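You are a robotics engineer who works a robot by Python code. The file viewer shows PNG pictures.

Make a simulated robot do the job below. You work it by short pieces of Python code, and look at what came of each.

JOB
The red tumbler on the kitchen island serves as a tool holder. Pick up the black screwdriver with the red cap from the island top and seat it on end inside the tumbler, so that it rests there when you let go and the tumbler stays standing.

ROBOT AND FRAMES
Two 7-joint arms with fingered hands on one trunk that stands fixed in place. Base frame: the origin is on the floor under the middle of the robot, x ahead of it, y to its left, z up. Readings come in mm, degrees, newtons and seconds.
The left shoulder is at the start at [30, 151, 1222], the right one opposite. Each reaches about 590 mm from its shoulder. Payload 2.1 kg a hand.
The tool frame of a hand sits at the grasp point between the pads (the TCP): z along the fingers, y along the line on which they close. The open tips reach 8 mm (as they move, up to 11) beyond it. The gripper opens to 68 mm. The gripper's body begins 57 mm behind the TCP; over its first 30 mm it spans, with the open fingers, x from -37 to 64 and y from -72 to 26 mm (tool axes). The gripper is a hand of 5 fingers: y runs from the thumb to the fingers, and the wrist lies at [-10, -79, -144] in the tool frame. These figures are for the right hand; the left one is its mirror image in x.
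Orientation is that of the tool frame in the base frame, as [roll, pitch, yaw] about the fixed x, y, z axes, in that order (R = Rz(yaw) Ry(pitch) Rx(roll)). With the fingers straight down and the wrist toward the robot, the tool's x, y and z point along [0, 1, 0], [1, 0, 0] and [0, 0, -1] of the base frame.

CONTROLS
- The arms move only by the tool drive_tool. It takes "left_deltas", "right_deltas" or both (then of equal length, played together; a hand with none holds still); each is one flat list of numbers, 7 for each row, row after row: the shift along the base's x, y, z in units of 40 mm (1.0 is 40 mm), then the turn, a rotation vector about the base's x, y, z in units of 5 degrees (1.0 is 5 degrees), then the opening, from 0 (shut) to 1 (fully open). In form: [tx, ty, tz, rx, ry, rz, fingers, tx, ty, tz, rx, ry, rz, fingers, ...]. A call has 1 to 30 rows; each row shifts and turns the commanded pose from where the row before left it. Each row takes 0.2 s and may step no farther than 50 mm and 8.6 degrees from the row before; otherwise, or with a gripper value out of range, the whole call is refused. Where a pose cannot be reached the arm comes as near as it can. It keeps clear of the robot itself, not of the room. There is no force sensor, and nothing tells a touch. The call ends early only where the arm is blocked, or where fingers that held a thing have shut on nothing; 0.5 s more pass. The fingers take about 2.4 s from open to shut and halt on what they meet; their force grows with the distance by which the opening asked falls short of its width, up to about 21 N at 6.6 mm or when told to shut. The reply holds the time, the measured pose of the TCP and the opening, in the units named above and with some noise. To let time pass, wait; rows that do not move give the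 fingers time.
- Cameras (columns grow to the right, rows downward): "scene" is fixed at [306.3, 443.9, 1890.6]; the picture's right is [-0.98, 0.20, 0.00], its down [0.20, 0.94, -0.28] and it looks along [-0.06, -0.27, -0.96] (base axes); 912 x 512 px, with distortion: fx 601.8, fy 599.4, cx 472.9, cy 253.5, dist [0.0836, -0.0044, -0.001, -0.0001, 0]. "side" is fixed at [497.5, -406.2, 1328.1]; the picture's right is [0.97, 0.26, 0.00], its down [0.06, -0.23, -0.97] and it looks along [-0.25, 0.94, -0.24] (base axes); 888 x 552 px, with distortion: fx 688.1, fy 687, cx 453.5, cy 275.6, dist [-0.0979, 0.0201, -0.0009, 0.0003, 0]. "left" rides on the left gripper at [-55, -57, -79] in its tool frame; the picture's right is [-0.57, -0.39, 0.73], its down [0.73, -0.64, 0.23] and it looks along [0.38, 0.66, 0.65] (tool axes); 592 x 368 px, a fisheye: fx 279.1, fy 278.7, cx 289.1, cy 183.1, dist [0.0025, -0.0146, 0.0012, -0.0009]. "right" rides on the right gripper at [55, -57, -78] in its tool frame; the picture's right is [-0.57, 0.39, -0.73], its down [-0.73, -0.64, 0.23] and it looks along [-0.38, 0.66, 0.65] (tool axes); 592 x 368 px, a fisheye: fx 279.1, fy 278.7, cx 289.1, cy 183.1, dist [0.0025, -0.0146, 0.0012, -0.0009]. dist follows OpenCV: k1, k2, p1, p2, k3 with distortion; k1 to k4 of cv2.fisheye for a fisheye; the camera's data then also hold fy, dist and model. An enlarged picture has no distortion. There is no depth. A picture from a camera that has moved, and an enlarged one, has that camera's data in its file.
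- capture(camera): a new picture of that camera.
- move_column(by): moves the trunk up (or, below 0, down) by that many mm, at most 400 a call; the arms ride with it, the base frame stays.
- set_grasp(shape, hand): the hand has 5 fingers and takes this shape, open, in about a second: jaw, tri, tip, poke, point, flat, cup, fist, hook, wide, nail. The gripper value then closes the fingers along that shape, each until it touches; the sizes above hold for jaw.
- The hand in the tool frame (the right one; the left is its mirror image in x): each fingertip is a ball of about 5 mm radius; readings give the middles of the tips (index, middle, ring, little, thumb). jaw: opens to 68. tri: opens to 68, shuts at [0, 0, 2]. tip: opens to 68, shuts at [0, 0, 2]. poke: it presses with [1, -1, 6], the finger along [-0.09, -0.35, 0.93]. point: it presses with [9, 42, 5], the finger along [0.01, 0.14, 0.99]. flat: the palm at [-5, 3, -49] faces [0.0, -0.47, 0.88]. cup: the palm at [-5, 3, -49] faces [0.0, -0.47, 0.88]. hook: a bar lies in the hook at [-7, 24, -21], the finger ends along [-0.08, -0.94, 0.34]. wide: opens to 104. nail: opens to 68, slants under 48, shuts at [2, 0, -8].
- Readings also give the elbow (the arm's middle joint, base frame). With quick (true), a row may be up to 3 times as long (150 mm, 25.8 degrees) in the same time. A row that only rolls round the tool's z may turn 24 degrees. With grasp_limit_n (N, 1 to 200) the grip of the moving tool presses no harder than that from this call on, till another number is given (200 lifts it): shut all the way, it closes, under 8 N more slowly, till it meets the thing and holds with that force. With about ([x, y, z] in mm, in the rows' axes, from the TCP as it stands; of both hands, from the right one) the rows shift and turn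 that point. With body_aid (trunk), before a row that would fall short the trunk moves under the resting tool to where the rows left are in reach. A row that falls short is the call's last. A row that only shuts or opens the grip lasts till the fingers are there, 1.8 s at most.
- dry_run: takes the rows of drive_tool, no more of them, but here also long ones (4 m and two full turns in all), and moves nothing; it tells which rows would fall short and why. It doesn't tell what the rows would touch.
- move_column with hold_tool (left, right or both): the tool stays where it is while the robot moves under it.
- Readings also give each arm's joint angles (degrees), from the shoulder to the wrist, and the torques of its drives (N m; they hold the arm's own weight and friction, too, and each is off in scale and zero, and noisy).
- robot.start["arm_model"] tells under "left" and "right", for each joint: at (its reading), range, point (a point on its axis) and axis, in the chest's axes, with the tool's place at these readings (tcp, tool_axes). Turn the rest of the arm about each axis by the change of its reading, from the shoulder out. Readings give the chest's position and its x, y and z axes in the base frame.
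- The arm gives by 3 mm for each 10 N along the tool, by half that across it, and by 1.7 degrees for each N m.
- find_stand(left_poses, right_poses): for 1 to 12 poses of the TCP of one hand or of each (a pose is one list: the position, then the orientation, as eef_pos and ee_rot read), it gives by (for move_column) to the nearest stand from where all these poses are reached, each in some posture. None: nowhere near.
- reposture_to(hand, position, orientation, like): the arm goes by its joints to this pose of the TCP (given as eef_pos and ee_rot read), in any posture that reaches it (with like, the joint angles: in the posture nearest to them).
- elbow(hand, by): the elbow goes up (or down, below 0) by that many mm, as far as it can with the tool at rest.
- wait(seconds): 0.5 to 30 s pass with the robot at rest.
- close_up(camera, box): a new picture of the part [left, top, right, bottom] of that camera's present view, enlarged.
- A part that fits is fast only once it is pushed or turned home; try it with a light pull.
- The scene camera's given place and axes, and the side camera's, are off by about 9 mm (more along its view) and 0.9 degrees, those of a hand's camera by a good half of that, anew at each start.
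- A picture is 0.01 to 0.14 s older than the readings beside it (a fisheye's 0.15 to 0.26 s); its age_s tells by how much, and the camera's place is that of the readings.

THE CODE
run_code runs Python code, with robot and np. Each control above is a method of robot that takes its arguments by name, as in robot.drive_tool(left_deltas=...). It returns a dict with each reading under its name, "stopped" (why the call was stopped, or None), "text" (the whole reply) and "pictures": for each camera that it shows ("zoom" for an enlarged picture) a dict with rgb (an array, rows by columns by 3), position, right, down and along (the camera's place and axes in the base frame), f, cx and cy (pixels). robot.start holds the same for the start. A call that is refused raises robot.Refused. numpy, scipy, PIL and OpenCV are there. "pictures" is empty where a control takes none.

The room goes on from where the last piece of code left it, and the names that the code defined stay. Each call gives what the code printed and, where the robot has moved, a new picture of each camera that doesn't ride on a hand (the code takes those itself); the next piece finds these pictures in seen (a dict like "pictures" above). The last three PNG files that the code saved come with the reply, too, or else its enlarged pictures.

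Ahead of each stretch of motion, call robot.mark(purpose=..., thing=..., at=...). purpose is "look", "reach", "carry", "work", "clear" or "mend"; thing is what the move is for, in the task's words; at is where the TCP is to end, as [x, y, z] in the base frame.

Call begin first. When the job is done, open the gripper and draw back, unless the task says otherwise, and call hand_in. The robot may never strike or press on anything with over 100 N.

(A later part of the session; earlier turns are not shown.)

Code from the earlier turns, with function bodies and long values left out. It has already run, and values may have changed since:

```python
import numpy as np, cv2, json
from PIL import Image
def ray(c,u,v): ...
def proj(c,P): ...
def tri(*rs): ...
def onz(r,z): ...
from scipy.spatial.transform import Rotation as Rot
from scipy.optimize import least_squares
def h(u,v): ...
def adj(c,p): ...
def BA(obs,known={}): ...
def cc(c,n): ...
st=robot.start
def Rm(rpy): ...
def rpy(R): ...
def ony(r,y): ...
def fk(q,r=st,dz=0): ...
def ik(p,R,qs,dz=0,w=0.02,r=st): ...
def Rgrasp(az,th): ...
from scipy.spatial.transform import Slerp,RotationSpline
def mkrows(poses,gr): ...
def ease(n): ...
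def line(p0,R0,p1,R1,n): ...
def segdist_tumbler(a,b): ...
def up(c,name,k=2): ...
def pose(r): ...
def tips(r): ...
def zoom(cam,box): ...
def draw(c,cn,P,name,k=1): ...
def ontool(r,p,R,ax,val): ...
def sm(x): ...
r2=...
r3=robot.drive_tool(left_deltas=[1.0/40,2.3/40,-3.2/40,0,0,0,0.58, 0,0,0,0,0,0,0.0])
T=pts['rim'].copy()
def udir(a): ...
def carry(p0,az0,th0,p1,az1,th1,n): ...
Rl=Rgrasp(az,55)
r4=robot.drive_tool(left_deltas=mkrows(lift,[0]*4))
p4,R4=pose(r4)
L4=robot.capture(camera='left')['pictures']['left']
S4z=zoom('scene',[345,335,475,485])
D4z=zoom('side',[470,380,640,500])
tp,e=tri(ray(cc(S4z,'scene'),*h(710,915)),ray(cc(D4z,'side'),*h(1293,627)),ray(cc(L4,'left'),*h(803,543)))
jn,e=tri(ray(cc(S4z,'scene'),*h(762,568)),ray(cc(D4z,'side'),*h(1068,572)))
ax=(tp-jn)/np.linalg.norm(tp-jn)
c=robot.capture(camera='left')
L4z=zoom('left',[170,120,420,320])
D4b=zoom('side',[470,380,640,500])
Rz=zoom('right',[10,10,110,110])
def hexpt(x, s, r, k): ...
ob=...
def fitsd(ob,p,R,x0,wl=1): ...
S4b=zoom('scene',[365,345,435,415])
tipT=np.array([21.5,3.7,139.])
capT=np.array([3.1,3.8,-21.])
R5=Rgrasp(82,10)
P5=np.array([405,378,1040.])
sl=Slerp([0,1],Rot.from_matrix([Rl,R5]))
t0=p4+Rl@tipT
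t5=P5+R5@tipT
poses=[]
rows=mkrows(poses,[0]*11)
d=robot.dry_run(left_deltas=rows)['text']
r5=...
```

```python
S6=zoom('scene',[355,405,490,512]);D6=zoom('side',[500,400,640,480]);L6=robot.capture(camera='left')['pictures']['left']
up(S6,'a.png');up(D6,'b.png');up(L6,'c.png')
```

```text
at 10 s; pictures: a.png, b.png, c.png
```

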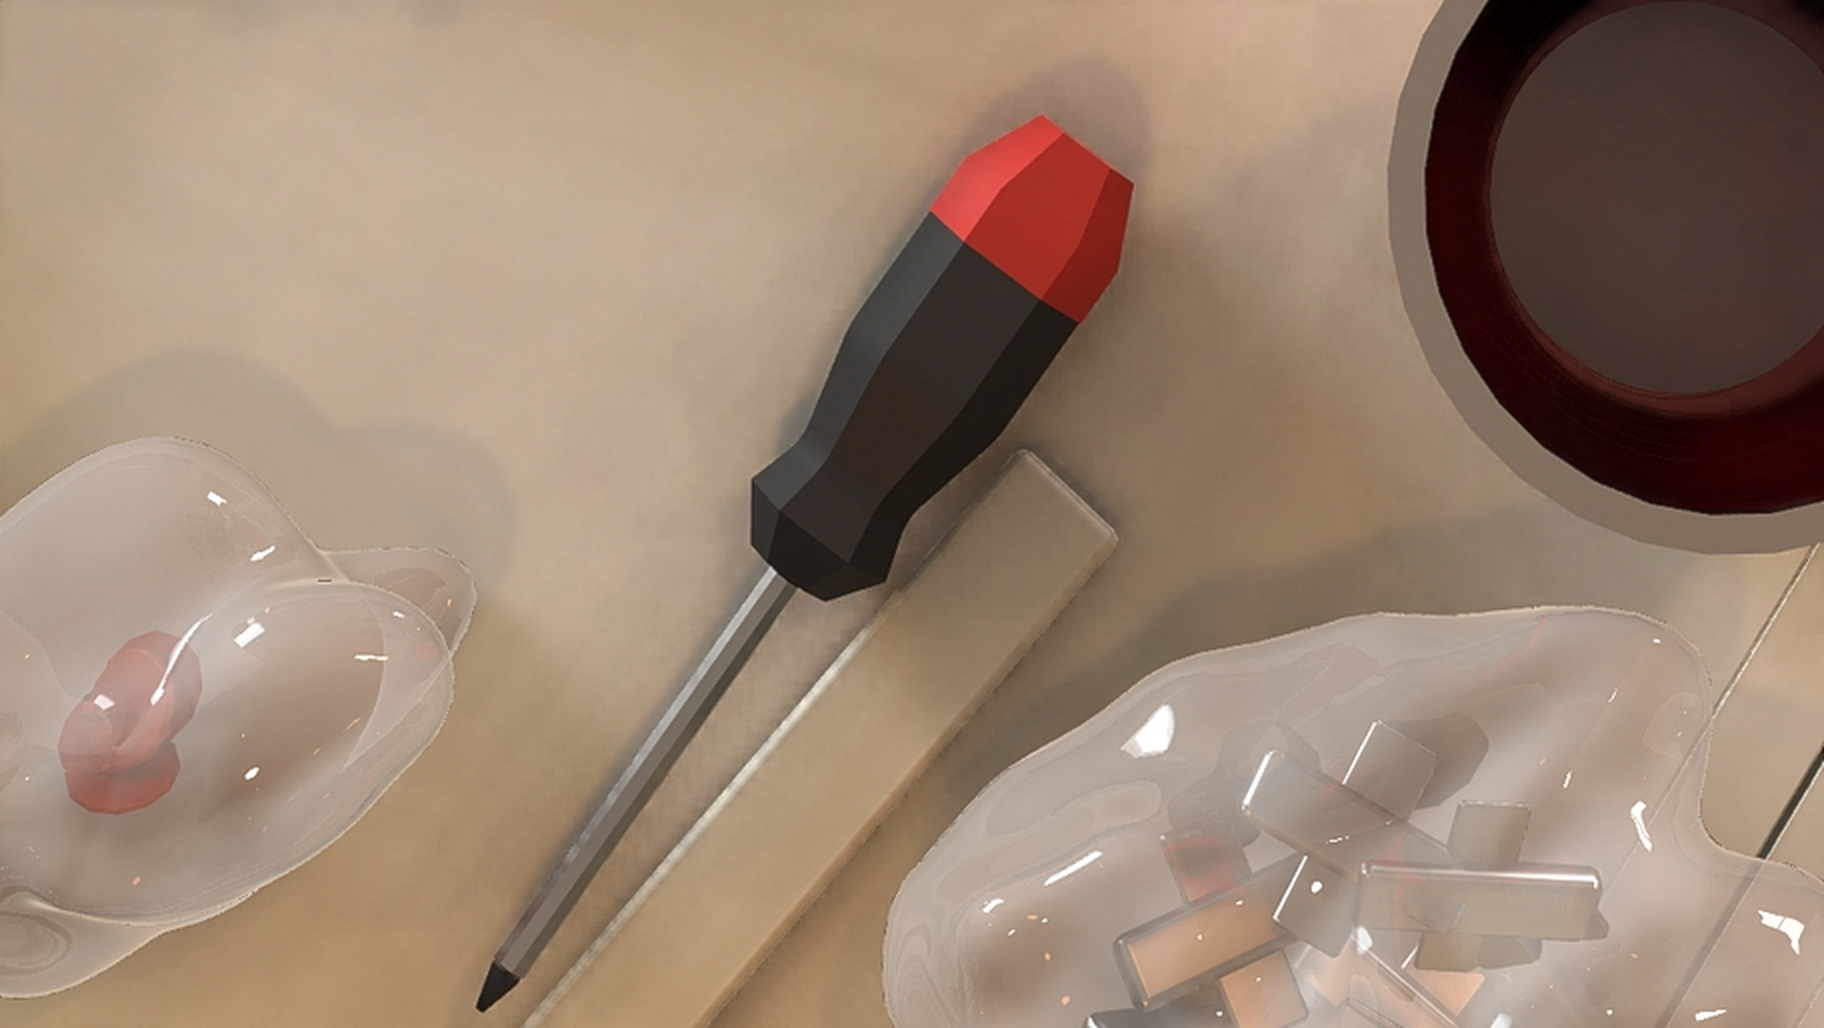

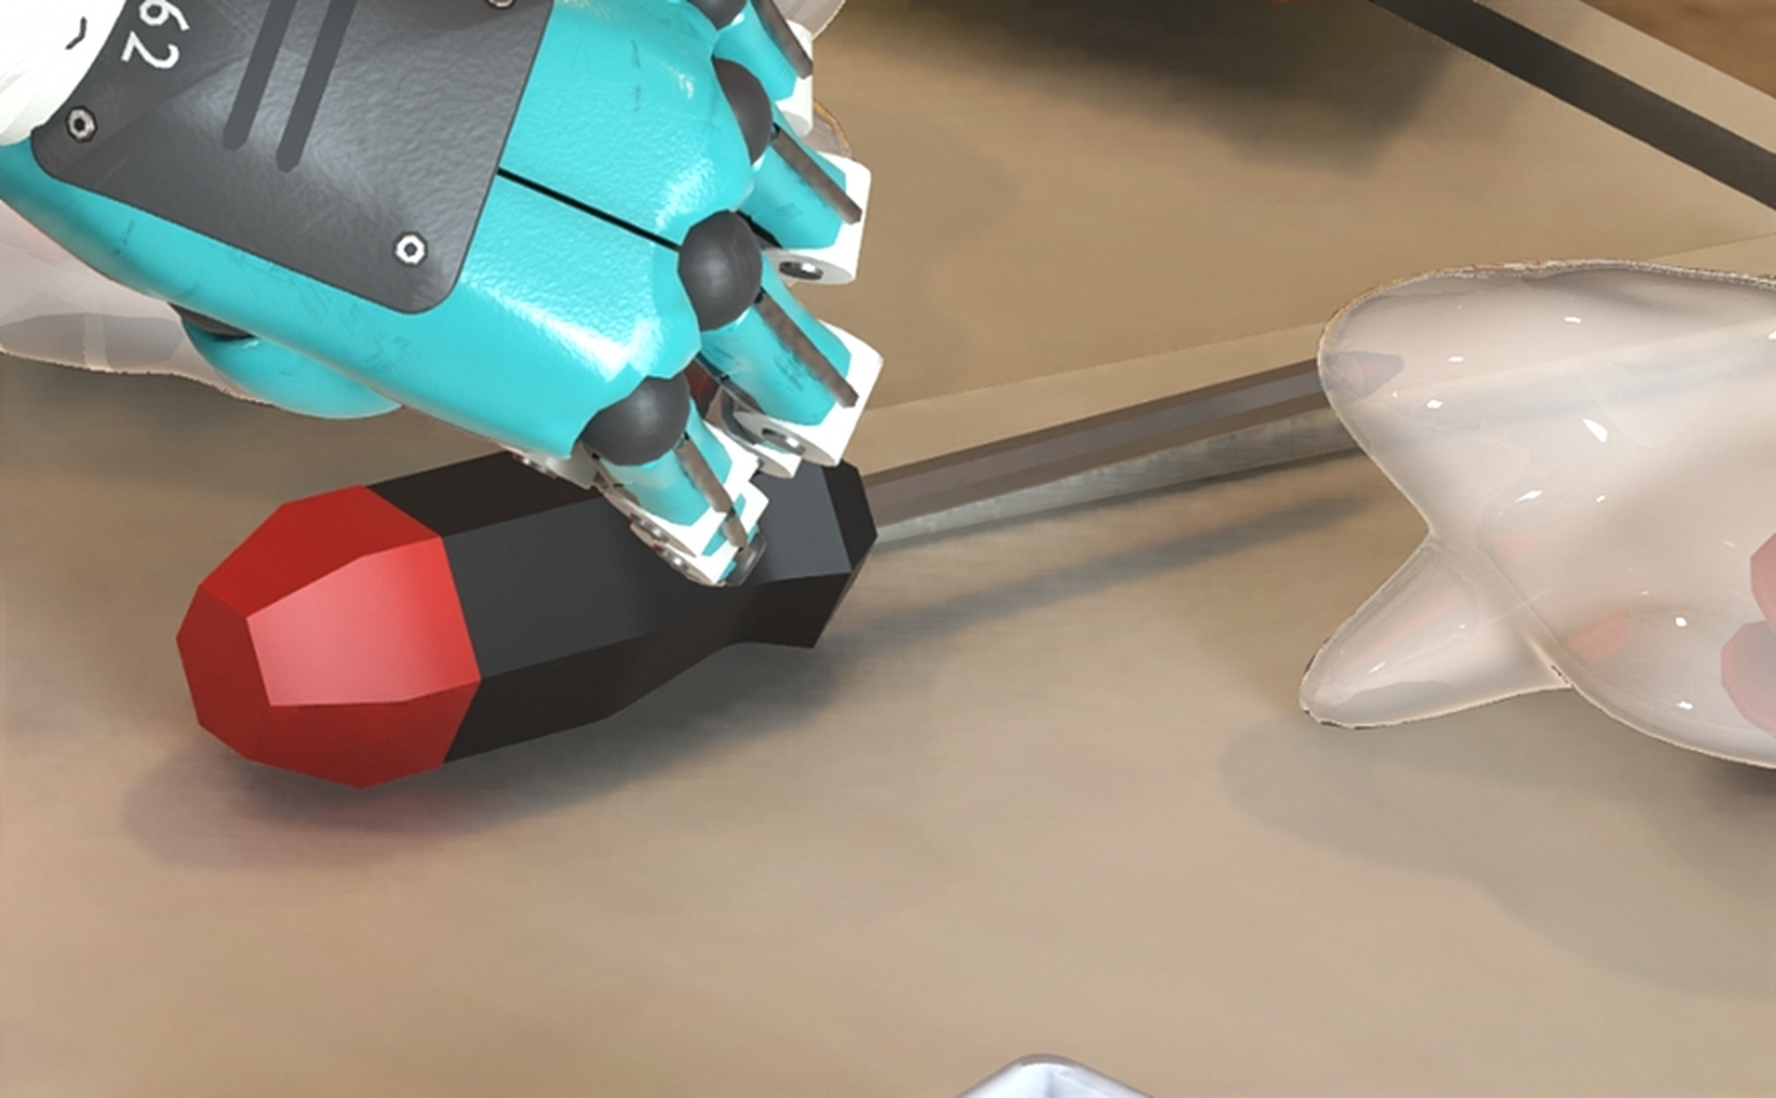

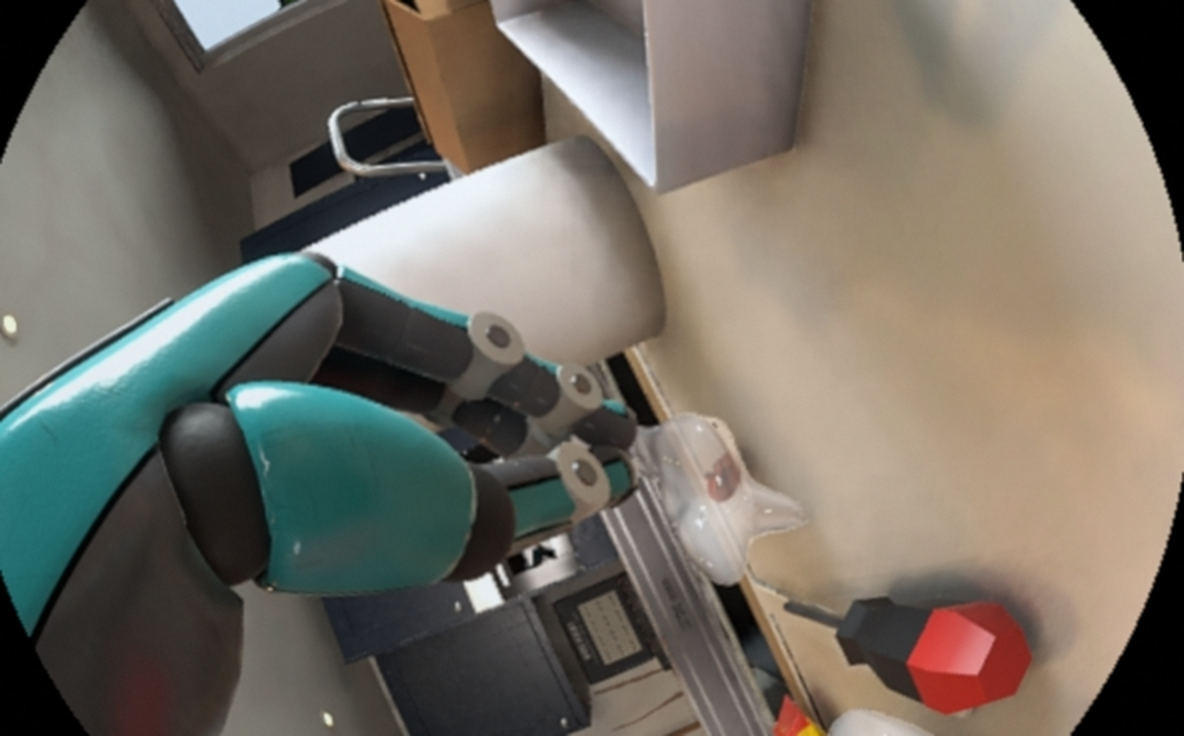

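```python
Sc,Dc=cc(S6,'scene'),cc(D6,'side')
q6={}
for n,a,b in [('cap',(1088,149),(224,671)),('tip',(480,1013),(1406,363)),('TR',(965,240),(441,537)),('TL',(1040,298),(362,485)),('R',(930,210),(481,680)),('flR',(751,480),(850,573))]:
    q6[n],e=tri(ray(Sc,*h(*a)),ray(Dc,*h(*b)));print(n,q6[n],round(e[0],1))
print('cap by 3',tri(ray(Sc,*h(1088,149)),ray(Dc,*h(224,671)),ray(cc(L6,'left'),*h(1005,660))))
print('stick',onz(ray(Sc,*h(1025,452)),874.5),onz(ray(Sc,*h(1117,538)),874.5))
dv=q6['tip']-q6['cap'];az=np.degrees(np.arctan2(dv[1],dv[0]));dv[2]=0;dv/=np.linalg.norm(dv);nv=np.array([dv[1],-dv[0],0]);print(az)
def R2(az,th):
    d=udir(az);n=np.array([d[1],-d[0],0]);t=np.radians(th)
    z=np.sin(t)*d+np.cos(t)*np.array([0,0,-1.]);return np.stack([np.cross(-n,z),-n,z],1)
Pg2=q6['cap']+36*dv;Pg2[2]=882.5;Rg2=R2(az,20);print(Pg2,rpy(Rg2))
qn=np.array(r5['left_joint angles'])
for dz in (0,-80,-120,-160,-200):
    for th in (20,30):
        q,e=ik(Pg2,R2(az,th),qn,dz);print(dz,th,q,round(e,1),fk(q,st,dz)[2][[3,5]].ravel())
def P6(p,R): return [float(x) for x in list(p)+list(rpy(R))]
for th in (15,20,25,30):
    print(th,robot.find_stand(left_poses=[P6(Pg2,R2(az,th))])['text'])
```

```text
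cap [365.8 419.8 884.2] 0.1
tip [485.  528.8 883. ] 0.0
TR [387.1 429.8 897.7] 0.1
TL [377.  441.1 896.9] 0.1
R [392.7 423.9 884.8] 0.2
flR [428.5 459.  884.3] 0.4
cap by 3 (array([365.8, 419.8, 884.5]), [np.float64(0.06600528042728589), np.float64(0.27524798138630463), np.float64(0.23210585134154166)])
stick [385.6 464.1 874.5] [373.5 480.3 874.5]
42.42535783770521
[392.3 444.1 882.5] [ 180.    20.  -137.6]
0 20 [ 54.8  26.1  -6.7  13.9 -21.5 -64.  130.2] 38.8 [ 201.4  244.7 1121.7  360.1  330.9 1028.7]
0 30 [ 52.7  25.4 -11.7  13.9 -23.4 -59.6 141.5] 28.4 [ 199.2  240.2 1114.1  355.8  322.4 1014.2]
-80 20 [ 65.9  28.4 -14.8  13.9 -16.  -75.4 123.7] 13.5 [ 215.3  249.4 1077.1  386.9  340.  1017. ]
-80 30 [ 62.2  27.8 -16.6  17.2 -18.6 -72.3 133.1] 0.4 [ 211.9  246.7 1064.5  385.8  331.1 1002.3]
-120 20 [ 71.8  29.3 -17.4  14.1 -15.1 -80.8 120. ] 5.4 [ 220.1  251.3 1056.5  396.2  343.5 1014.9]
-120 30 [ 55.2  28.3  -2.   40.3 -26.8 -85.9 121.8] 0.0 [ 198.5  254.  1005.9  386.3  331.3 1002.2]
-160 20 [ 76.3  30.1 -17.2  17.  -16.4 -87.1 115.7] 0.5 [ 221.6  254.3 1032.2  402.   345.9 1014.3]
-160 30 [ 56.8  28.4   1.5  48.4 -29.7 -92.9 114.7] 0.0 [ 200.4  255.6  971.1  386.3  331.3 1002.2]
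-200 20 [ 77.5  31.1 -12.6  26.  -21.  -95.4 109.8] 0.1 [ 219.7  259.1  997.2  402.4  346.1 1014.3]
-200 30 [ 61.1  28.9   1.9  51.9 -31.5 -98.1 109.1] 0.0 [ 206.   257.4  944.8  386.3  331.3 1002.2]
15 by: None
20 by: None
25 by: -200.0
30 by: -300.0
at 10 s; pictures: scene, side
```

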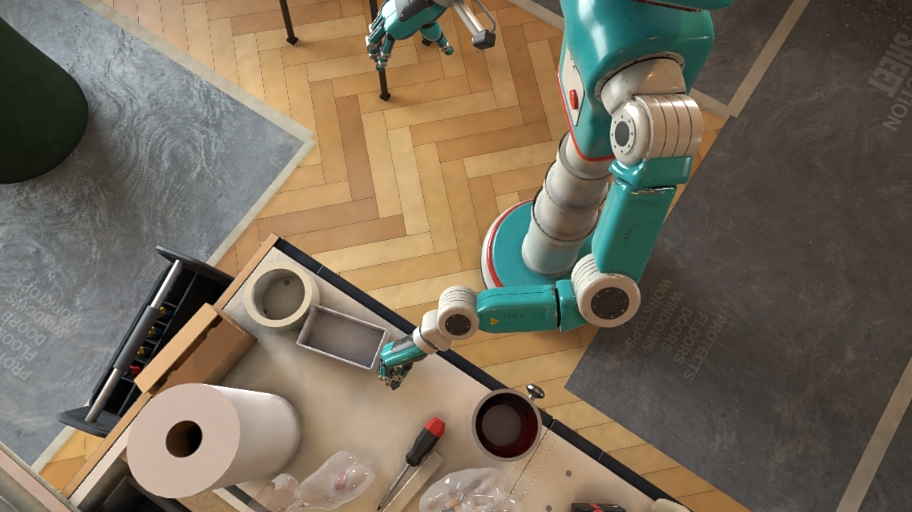

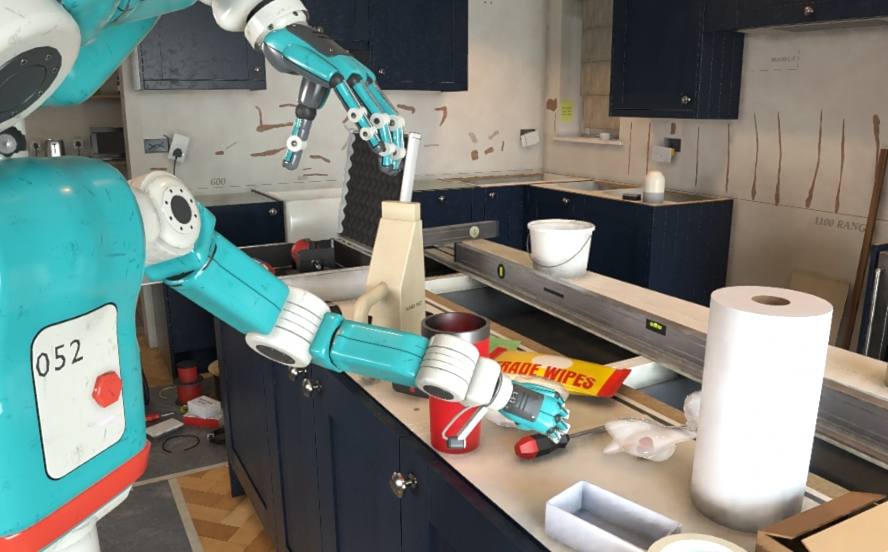

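```python
Pg2=q6['cap']+36*dv;Pg2[2]=886.;Rg2=R2(az,25)
tipT=Rg2.T@(q6['tip']-Pg2);print(tipT)
for dz in (-200,-260):
    qg,e=ik(Pg2,Rg2,np.array([62,29,0,45,-30,-95,110.]),dz);print(dz,qg,e)
    for azf in (-10,-30,-50,-70,-90,-110):
        Rf=R2(azf,-53)
        Pf=T-14*udir(azf)+[0,0,-10];Ph=T+[0,0,20]-Rf@tipT
        qa,ea=ik(Ph,Rf,qg,dz);qb,eb=ik(Pf,Rf,qa,dz)
        print('  ',azf,round(np.degrees(Rot.from_matrix(Rf@Rg2.T).magnitude())),qa,round(ea,1),qb,round(eb,1),fk(qb,st,dz)[2][[3,5]].ravel())
for azf in (-30,-50,-70,-90):
    Rf=R2(azf,-53);Pf=T-14*udir(azf)+[0,0,-10];Ph=T+[0,0,20]-Rf@tipT
    print(azf,robot.find_stand(left_poses=[P6(Pg2,Rg2),P6(Pg2+[0,0,40],Rg2),P6(Ph,Rf),P6(Pf,Rf)])['text'])
for th in (20,22,25,28,30):
    for a in (az,az-4):
        print(th,round(a),robot.find_stand(left_poses=[P6(Pg2,R2(a,th))])['text'])
im=np.hstack([r['pictures']['side']['rgb'][420:480,550:630] for r in (r2,r3)]) if r3['pictures'] else None
if im is not None: Image.fromarray(im).resize((1280,480),Image.LANCZOS).save('a.png')
```

```text
[-112.6   -0.    55.8]
-200 [ 67.8  29.4  -0.5  42.4 -30.4 -98.4 107.3] 0.0025705414791131055
   -10 92 [ 125.9   28.6  -24.4   13.8  -62.6 -108.2  -12.5] 28.0 [ 109.6   31.6  -17.8    3.   -54.8 -105.4   10.6] 19.4 [ 204.4  258.9 1101.4  371.3  368.7 1138. ]
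   -30 102 [129.4  28.9 -26.6  13.9 -50.9 -99.8 -22.4] 2.0 [111.8  31.7 -23.8   3.  -44.3 -95.3  -0.6] 50.9 [ 202.5  257.1 1107.7  366.8  368.5 1151. ]
   -50 115 [ 116.6   43.7  -33.1   53.3  -22.9 -109.6  -41.2] 0.0 [  58.8   43.8    6.9   96.2  -30.3 -114.   -38.8] 0.0 [ 173.3  304.4  957.1  273.1  324.3 1132.9]
   -70 129 [ 114.4   51.2  -30.7   65.8   -2.7 -109.9  -50.3] 0.0 [  86.7   88.6  -54.8  106.6   36.  -100.6   -2. ] 0.0 [  57.1  368.9 1034.4  230.8  331.7 1133. ]
   -90 143 [ 113.8   55.1  -24.1   68.6   13.9 -108.4  -61.3] 0.0 [ 96.4  98.9 -63.7 110.1  50.2 -81.2 -14.9] 0.0 [  17.6  370.4 1032.9  193.5  353.1 1132.9]
   -110 159 [ 116.2   55.2  -16.    62.7   25.3 -108.1  -76.3] 0.0 [  57.1   39.8   41.7  106.2   16.1 -113.9  -86.2] 0.0 [ 168.9  303.9  947.1  165.8  385.9 1132.9]
-260 [  79.2   29.8   -3.4   39.   -32.9 -102.6  101.9] 0.007856338442876677
   -10 92 [ 132.    26.2  -28.3   13.8  -63.1 -105.6  -18. ] 57.7 [ 118.8   29.6  -22.     3.   -56.9 -106.4    3.4] 3.0 [ 193.7  250.9 1069.7  355.3  355.8 1134.2]
   -30 102 [135.4  25.9 -25.   13.8 -55.8 -97.3 -27.6] 33.0 [121.6  29.6 -22.2   3.  -50.6 -96.7  -7.8] 33.2 [ 188.4  250.5 1077.7  346.6  355.3 1150.2]
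   -50 115 [139.5  26.8 -22.6  13.8 -45.4 -90.9 -39.8] 13.3 [125.9  30.8 -22.4   3.  -40.9 -88.2 -22.5] 59.7 [ 177.4  254.8 1088.1  327.7  363.4 1171.1]
   -70 129 [143.8  28.9 -18.9  14.3 -33.7 -87.1 -55. ] 0.9 [131.9  34.1 -20.    3.  -29.1 -82.1 -42.6] 79.0 [ 158.   266.4 1098.8  294.2  384.1 1192.9]
   -90 143 [141.   35.5 -19.1  27.8 -12.6 -93.5 -72.4] 0.0 [  71.    48.6   16.9   99.3    3.6 -114.   -66.5] 0.1 [ 168.1  319.7  934.1  193.5  353.1 1132.9]
   -110 159 [151.   35.5  -5.2  14.  -13.7 -89.7 -88.8] 4.2 [143.5  46.8  -4.2   3.   -7.5 -85.5 -93.3] 78.4 [ 104.9  309.  1095.7  203.1  457.4 1193.8]
-30 by: None
-50 by: -200.0
-70 by: -200.0
-90 by: -200.0
20 42 by: None
20 38 by: -200.0
22 42 by: -200.0
22 38 by: -200.0
25 42 by: -200.0
25 38 by: -200.0
28 42 by: -200.0
28 38 by: -200.0
30 42 by: -200.0
30 38 by: -200.0
at 10 s; pictures: scene, side
```

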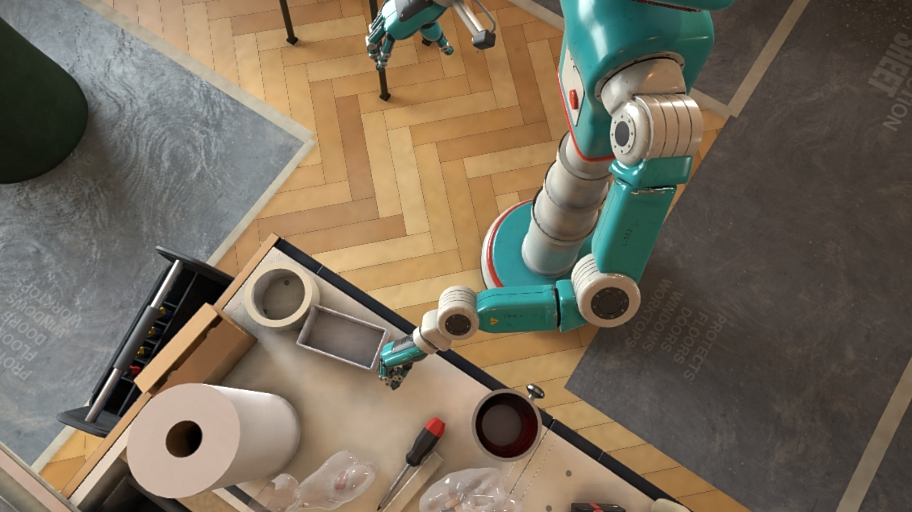

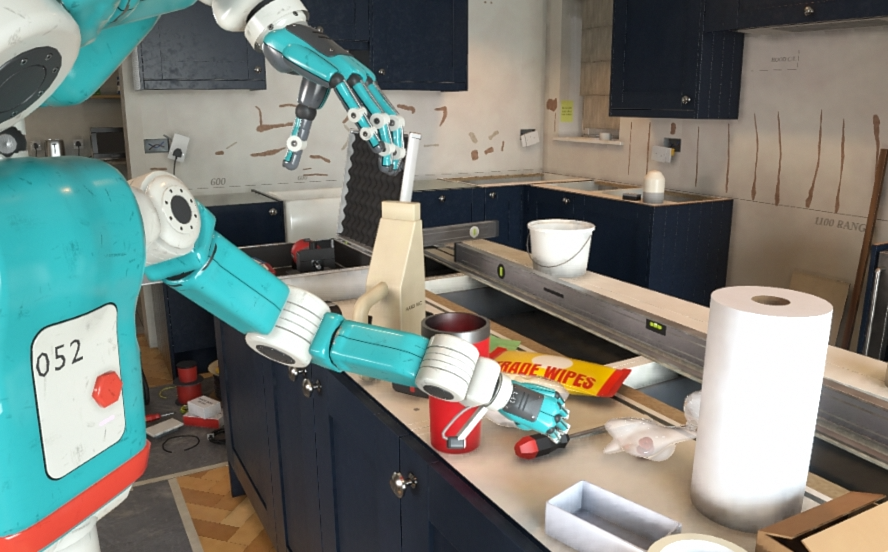

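```python
robot.mark(purpose='mend',thing='black screwdriver with the red cap',at=[float(x) for x in Pg2])
r=robot.set_grasp(shape='jaw',hand='left')
r6=robot.move_column(by=-200,hold_tool='left');print(r6['text'])
```

```text
clock: 14.3
left_eef_pos: [418.7, 356.1, 950.9]
left_ee_rot: [178.5, -50.6, 69.7]
left_gripper_width: 65.1
left_shape: jaw
left_fingertips: [[-3.8, 37.9, 2.3], [7.8, 38.3, 2.8], [17.8, 38.9, 0.2], [28.6, 37.1, -12.7], [0.6, -39.3, 1.3]]
left_joint angles: [43.9, 63.2, -13.5, 108.7, 32.2, -76.9, -19.8]
left_joint torques: [4.13, 3.78, 2.49, 0.92, -0.24, 0.21, 0.0]
left_elbow: [127.0, 343.3, 953.9]
right_eef_pos: [298.4, 38.2, 1093.6]
right_ee_rot: [-180.0, 0.2, 89.8]
right_gripper_width: 67.7
right_shape: jaw
right_fingertips: [[3.9, 38.0, 1.7], [-6.8, 38.3, 3.2], [-17.9, 39.6, -0.5], [-27.1, 35.9, -12.3], [0.2, -39.2, 1.1]]
right_joint angles: [134.7, 9.0, -71.6, 93.5, -88.6, 108.5, -95.2]
right_joint torques: [4.24, 0.7, 2.43, -1.47, -0.14, -0.01, 0.02]
right_elbow: [219.5, -162.2, 1161.8]
trunk travel left (down, up): [-263.0, 641.0]
chest position: [32.9, 1.7, 1024.1]
chest axes: [[0.9913, -0.0003, -0.1319], [0.0, 1.0, -0.002], [0.1319, 0.002, 0.9913]]
at 14 s; pictures: scene, side
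```

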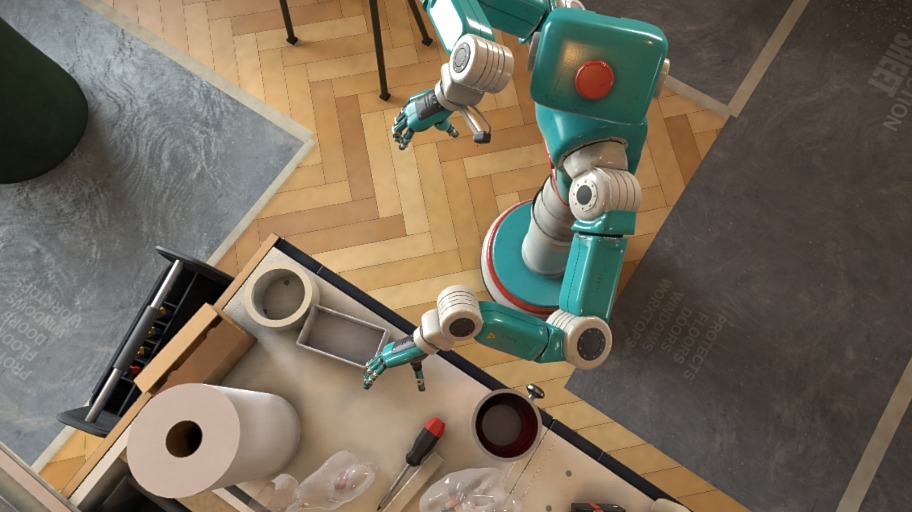

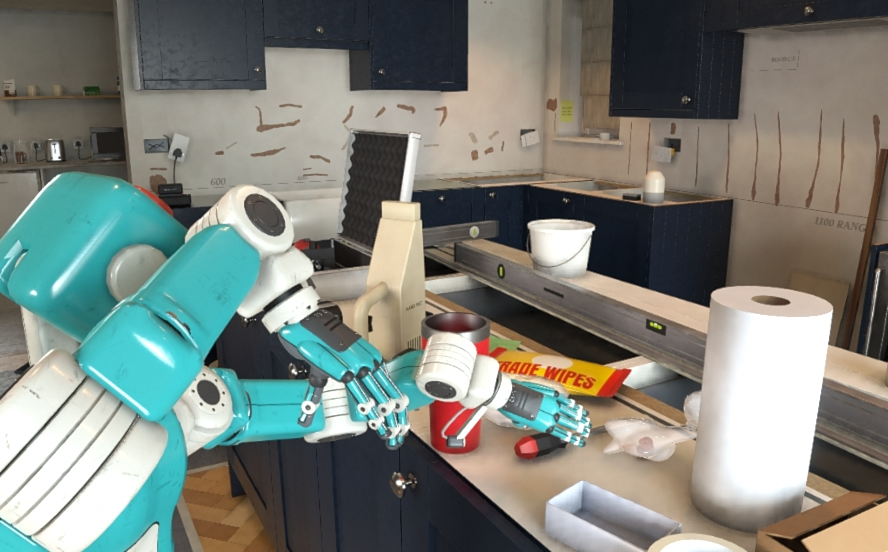

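```python
p6,R6=pose(r6)
TH=22
Rg2=R2(az,TH);Pg2=q6['cap']+36*dv;Pg2[2]=885.5
print(np.degrees(Rot.from_matrix(Rg2@R6.T).as_rotvec()))
N=24
sl=Slerp([0,1],Rot.from_matrix([R6,Rg2]))
def trap(n,a=3,b=3):
    v=np.ones(n);v[:a]=np.arange(1,a+1)/(a+1);v[n-b:]=np.arange(b,0,-1)/(b+1);return np.concatenate([[0],np.cumsum(v)/v.sum()])
sr=np.concatenate([trap(20,2,3),np.ones(N-20)])
poses=[]
for i in range(N+1):
    s=i/N
    p=p6+(Pg2-p6)*sm(i/20);p[2]=p6[2]+(Pg2[2]+2-p6[2])*sm((i-13)/11)
    poses.append((p,sl(min(sr[i],1)).as_matrix()))
q=np.array(r6['left_joint angles'])
for p,R in poses:
    q,e=ik(p,R,q,r=r6);P=fk(q,r6)[2]
    print(p,'cam',p+R@[-60,-65,-96],'q',q.round(),round(e),segdist_tumbler(P[3],P[5]),segdist_tumbler(P[5],p),segdist_tumbler(p+R@[35,38,-12],p+R@[38,10,-55]))
gr=[1-0.3*min((i+1)/16,1) for i in range(N)]
rows=mkrows(poses,gr);a=np.array(rows).reshape(-1,7);print(np.linalg.norm(a[:,3:6],axis=1).max()*5)
print(robot.dry_run(left_deltas=rows)['text'])
S7=zoom('scene',[355,405,490,512]);draw(S7,'scene',[q6['cap'],q6['tip'],q6['TR']],'a.png',1)
```

```text
[-55.  -78.1 126.4]
[418.7 356.1 950.9] cam [316.9 275.5 964.4] q [ 45.  62. -14. 107.  32. -76. -21.] 0 96 107 138
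[418.5 356.7 950.9] cam [319.9 272.1 963.3] q [ 45.  62. -14. 107.  30. -77. -18.] 0 98 108 136
[418.  358.6 950.9] cam [326.2 266.4 961.6] q [ 44.  60. -13. 108.  25. -78. -12.] 0 101 109 132
[417.1 361.4 950.9] cam [336.8 258.9 960.2] q [ 44.  57. -13. 108.  18. -81.  -5.] 0 105 110 125
[416.  365.2 950.9] cam [348.5 253.9 960.3] q [ 44.  55. -12. 108.  12. -84.   2.] 0 109 111 117
[414.6 369.8 950.9] cam [360.8 251.4 961.9] q [ 44.  52. -12. 107.   5. -86.   9.] 0 112 109 109
[413.  375.1 950.9] cam [373.5 251.5 964.9] q [ 45.  50. -12. 105.  -0. -89.  15.] 0 115 108 100
[411.3 380.9 950.9] cam [386.4 254.1 969.3] q [ 46.  47. -11. 103.  -6. -92.  21.] 0 117 105 91
[409.4 387.1 950.9] cam [399.  259.2 974.9] q [ 48.  45. -11. 100. -10. -94.  27.] 0 119 101 83
[407.5 393.5 950.9] cam [411.  266.7 981.6] q [ 50.  43. -11.  97. -15. -96.  33.] 0 120 98 74
[405.5 400.1 950.9] cam [422.1 276.4 989.3] q [ 52.  41. -10.  94. -19. -98.  38.] 0 121 94 66
[403.5 406.7 950.9] cam [432.1 288.2 997.7] q [  54.   39.   -9.   90.  -22. -100.   44.] 0 121 90 57
[401.6 413.1 950.9] cam [ 440.7  301.8 1006.7] q [  57.   37.   -8.   85.  -25. -102.   50.] 0 121 86 50
[399.8 419.3 950.9] cam [ 447.7  316.8 1016. ] q [  60.   35.   -7.   81.  -28. -104.   56.] 0 120 83 43
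[398.  425.1 949.4] cam [ 452.8  332.9 1023.8] q [  63.   34.   -5.   76.  -30. -105.   62.] 0 119 80 37
[396.4 430.3 945.4] cam [ 456.   349.7 1029. ] q [  65.   33.   -4.   70.  -32. -106.   69.] 0 117 78 31
[395.1 434.9 939.3] cam [ 457.1  366.8 1031.8] q [  68.   32.   -1.   65.  -34. -106.   77.] 0 114 76 27
[393.9 438.7 931.8] cam [ 456.2  383.8 1032.5] q [  70.   31.    1.   60.  -35. -107.   84.] 0 110 74 23
[393.1 441.6 923.5] cam [ 454.   396.8 1029.9] q [  71.   30.    3.   56.  -35. -106.   91.] 0 107 73 21
[392.5 443.4 914.9] cam [ 451.9  405.3 1024.7] q [  72.   30.    5.   53.  -35. -106.   95.] 0 104 73 20
[392.3 444.1 906.6] cam [ 450.7  409.4 1018. ] q [  71.   30.    6.   52.  -35. -105.   98.] 0 103 73 20
[392.3 444.1 899.1] cam [ 450.7  409.4 1010.6] q [  70.   29.    6.   52.  -35. -105.   98.] 0 103 73 20
[392.3 444.1 893. ] cam [ 450.7  409.4 1004.5] q [  69.   29.    6.   52.  -35. -104.   99.] 0 103 73 20
[392.3 444.1 889. ] cam [ 450.7  409.4 1000.5] q [  68.   29.    7.   52.  -34. -104.  100.] 0 103 73 20
[392.3 444.1 887.5] cam [450.7 409.4 999. ] q [  68.   29.    7.   52.  -34. -103.  100.] 0 103 73 20
9.054906000778406
every row is in reach
left fingertips at the last pose, as now bent (base frame): [[369.0, 475.0, 886.0], [361.0, 467.0, 880.0], [353.0, 461.0, 879.0], [343.0, 450.0, 886.0], [418.0, 415.0, 885.0]]
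a.png [[544.0, 74.0], [240.0, 506.0], [483.0, 120.0]]
at 14 s; pictures: scene, side, a.png
```

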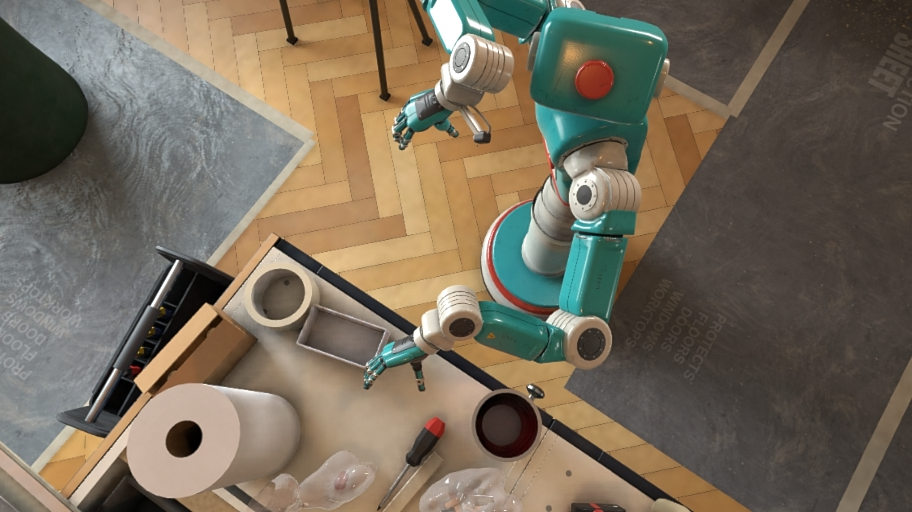

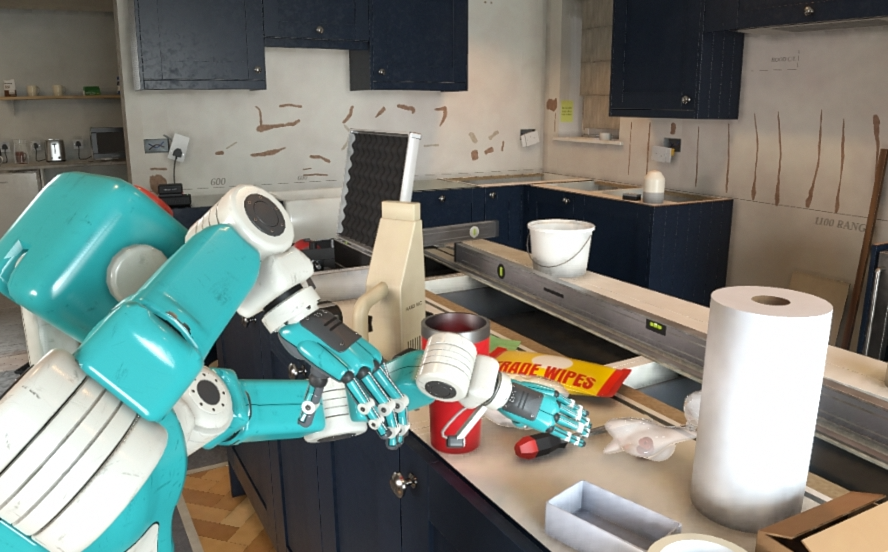

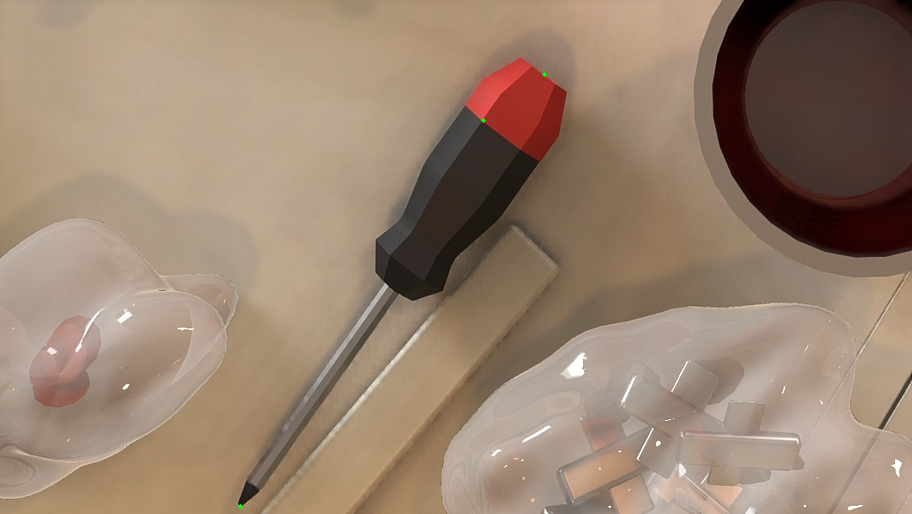

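```python
N=26
sr=np.concatenate([trap(22,2,3),np.ones(N-22)])
poses=[]
for i in range(N+1):
    p=p6+(Pg2-p6)*sm(i/22);p[2]=p6[2]+(Pg2[2]+1-p6[2])*sm((i-16)/10)
    poses.append((p,sl(min(sr[i],1)).as_matrix()))
gr=[1-0.32*np.clip((i-9)/6,0,1) for i in range(N)]
rows=mkrows(poses,gr)
d=robot.dry_run(left_deltas=rows)['text'];print(d)
if d.startswith('every row'):
    robot.mark(purpose='mend',thing='black screwdriver with the red cap',at=[float(x) for x in Pg2])
    r7=robot.drive_tool(left_deltas=rows);print(r7['text']);print(Pg2,rpy(Rg2));print(tips(r7))
    L7=zoom('left',[170,60,480,340]);draw(L7,'left',list(tips(r7))+[q6['cap'],q6['R'],q6['TR'],q6['flR']],'a.png',2)
    S7z=zoom('scene',[375,385,485,490]);D7z=zoom('side',[490,385,630,480])
    draw(S7z,'scene',list(tips(r7))+[q6['TR'],q6['flR']],'b.png',2);draw(D7z,'side',list(tips(r7))+[q6['cap'],q6['tip']],'c.png',2)
```

```text
every row is in reach
left fingertips at the last pose, as now bent (base frame): [[369.0, 475.0, 885.0], [361.0, 467.0, 879.0], [353.0, 461.0, 878.0], [343.0, 450.0, 885.0], [418.0, 415.0, 884.0]]
clock: 20.3
left_eef_pos: [392.2, 443.6, 885.9]
left_ee_rot: [-180.0, 21.9, -137.8]
left_gripper_width: 47.6
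left_shape: jaw
left_fingertips: [[-4.1, 28.2, 2.8], [7.4, 27.6, 2.1], [18.8, 28.0, -0.4], [27.8, 27.5, -8.0], [0.2, -28.1, 1.9]]
left_joint angles: [65.6, 27.7, 9.9, 56.6, -36.9, -104.4, 97.2]
left_joint torques: [5.81, 1.7, 0.36, 1.97, -0.2, 0.12, -0.01]
left_elbow: [220.8, 255.6, 942.6]
right_eef_pos: [298.5, 37.7, 1093.1]
right_ee_rot: [-180.0, 0.2, 89.9]
right_gripper_width: 67.7
right_shape: jaw
right_fingertips: [[3.9, 38.0, 1.7], [-6.8, 38.3, 3.2], [-17.9, 39.6, -0.5], [-27.1, 35.9, -12.3], [0.2, -39.2, 1.1]]
right_joint angles: [134.6, 9.1, -71.6, 93.8, -88.6, 108.4, -95.0]
right_joint torques: [4.26, 0.79, 2.18, -1.78, -0.15, -0.03, -0.01]
right_elbow: [219.5, -162.2, 1161.8]
left joints allow a turn about the tool's z of: [190.0, -20.0]
trunk travel left (down, up): [-263.0, 641.0]
chest position: [33.3, 1.4, 1024.3]
chest axes: [[0.9912, -0.0002, -0.1322], [0.0, 1.0, -0.0017], [0.1322, 0.0017, 0.9912]]
[392.3 444.1 885.5] [ 180.    22.  -137.6]
[[376.8 467.7 884.8]
 [369.2 460.  881.2]
 [360.4 452.5 879.3]
 [352.4 444.6 883. ]
 [411.5 423.1 884.1]]
a.png [[393.0, 494.0], [348.0, 552.0], [293.0, 600.0], [222.0, 635.0], [566.0, 881.0], [220.0, 822.0], [406.0, 832.0], [319.0, 739.0], [778.0, 561.0]]
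b.png [[1008.0, 669.0], [1047.0, 607.0], [1093.0, 547.0], [1131.0, 487.0], [743.0, 429.0], [894.0, 440.0], [678.0, 683.0]]
c.png [[559.0, 569.0], [486.0, 617.0], [405.0, 650.0], [331.0, 645.0], [795.0, 781.0], [405.0, 745.0], [1470.0, 467.0]]
at 20 s; pictures: scene, side, a.png, b.png, c.png
```

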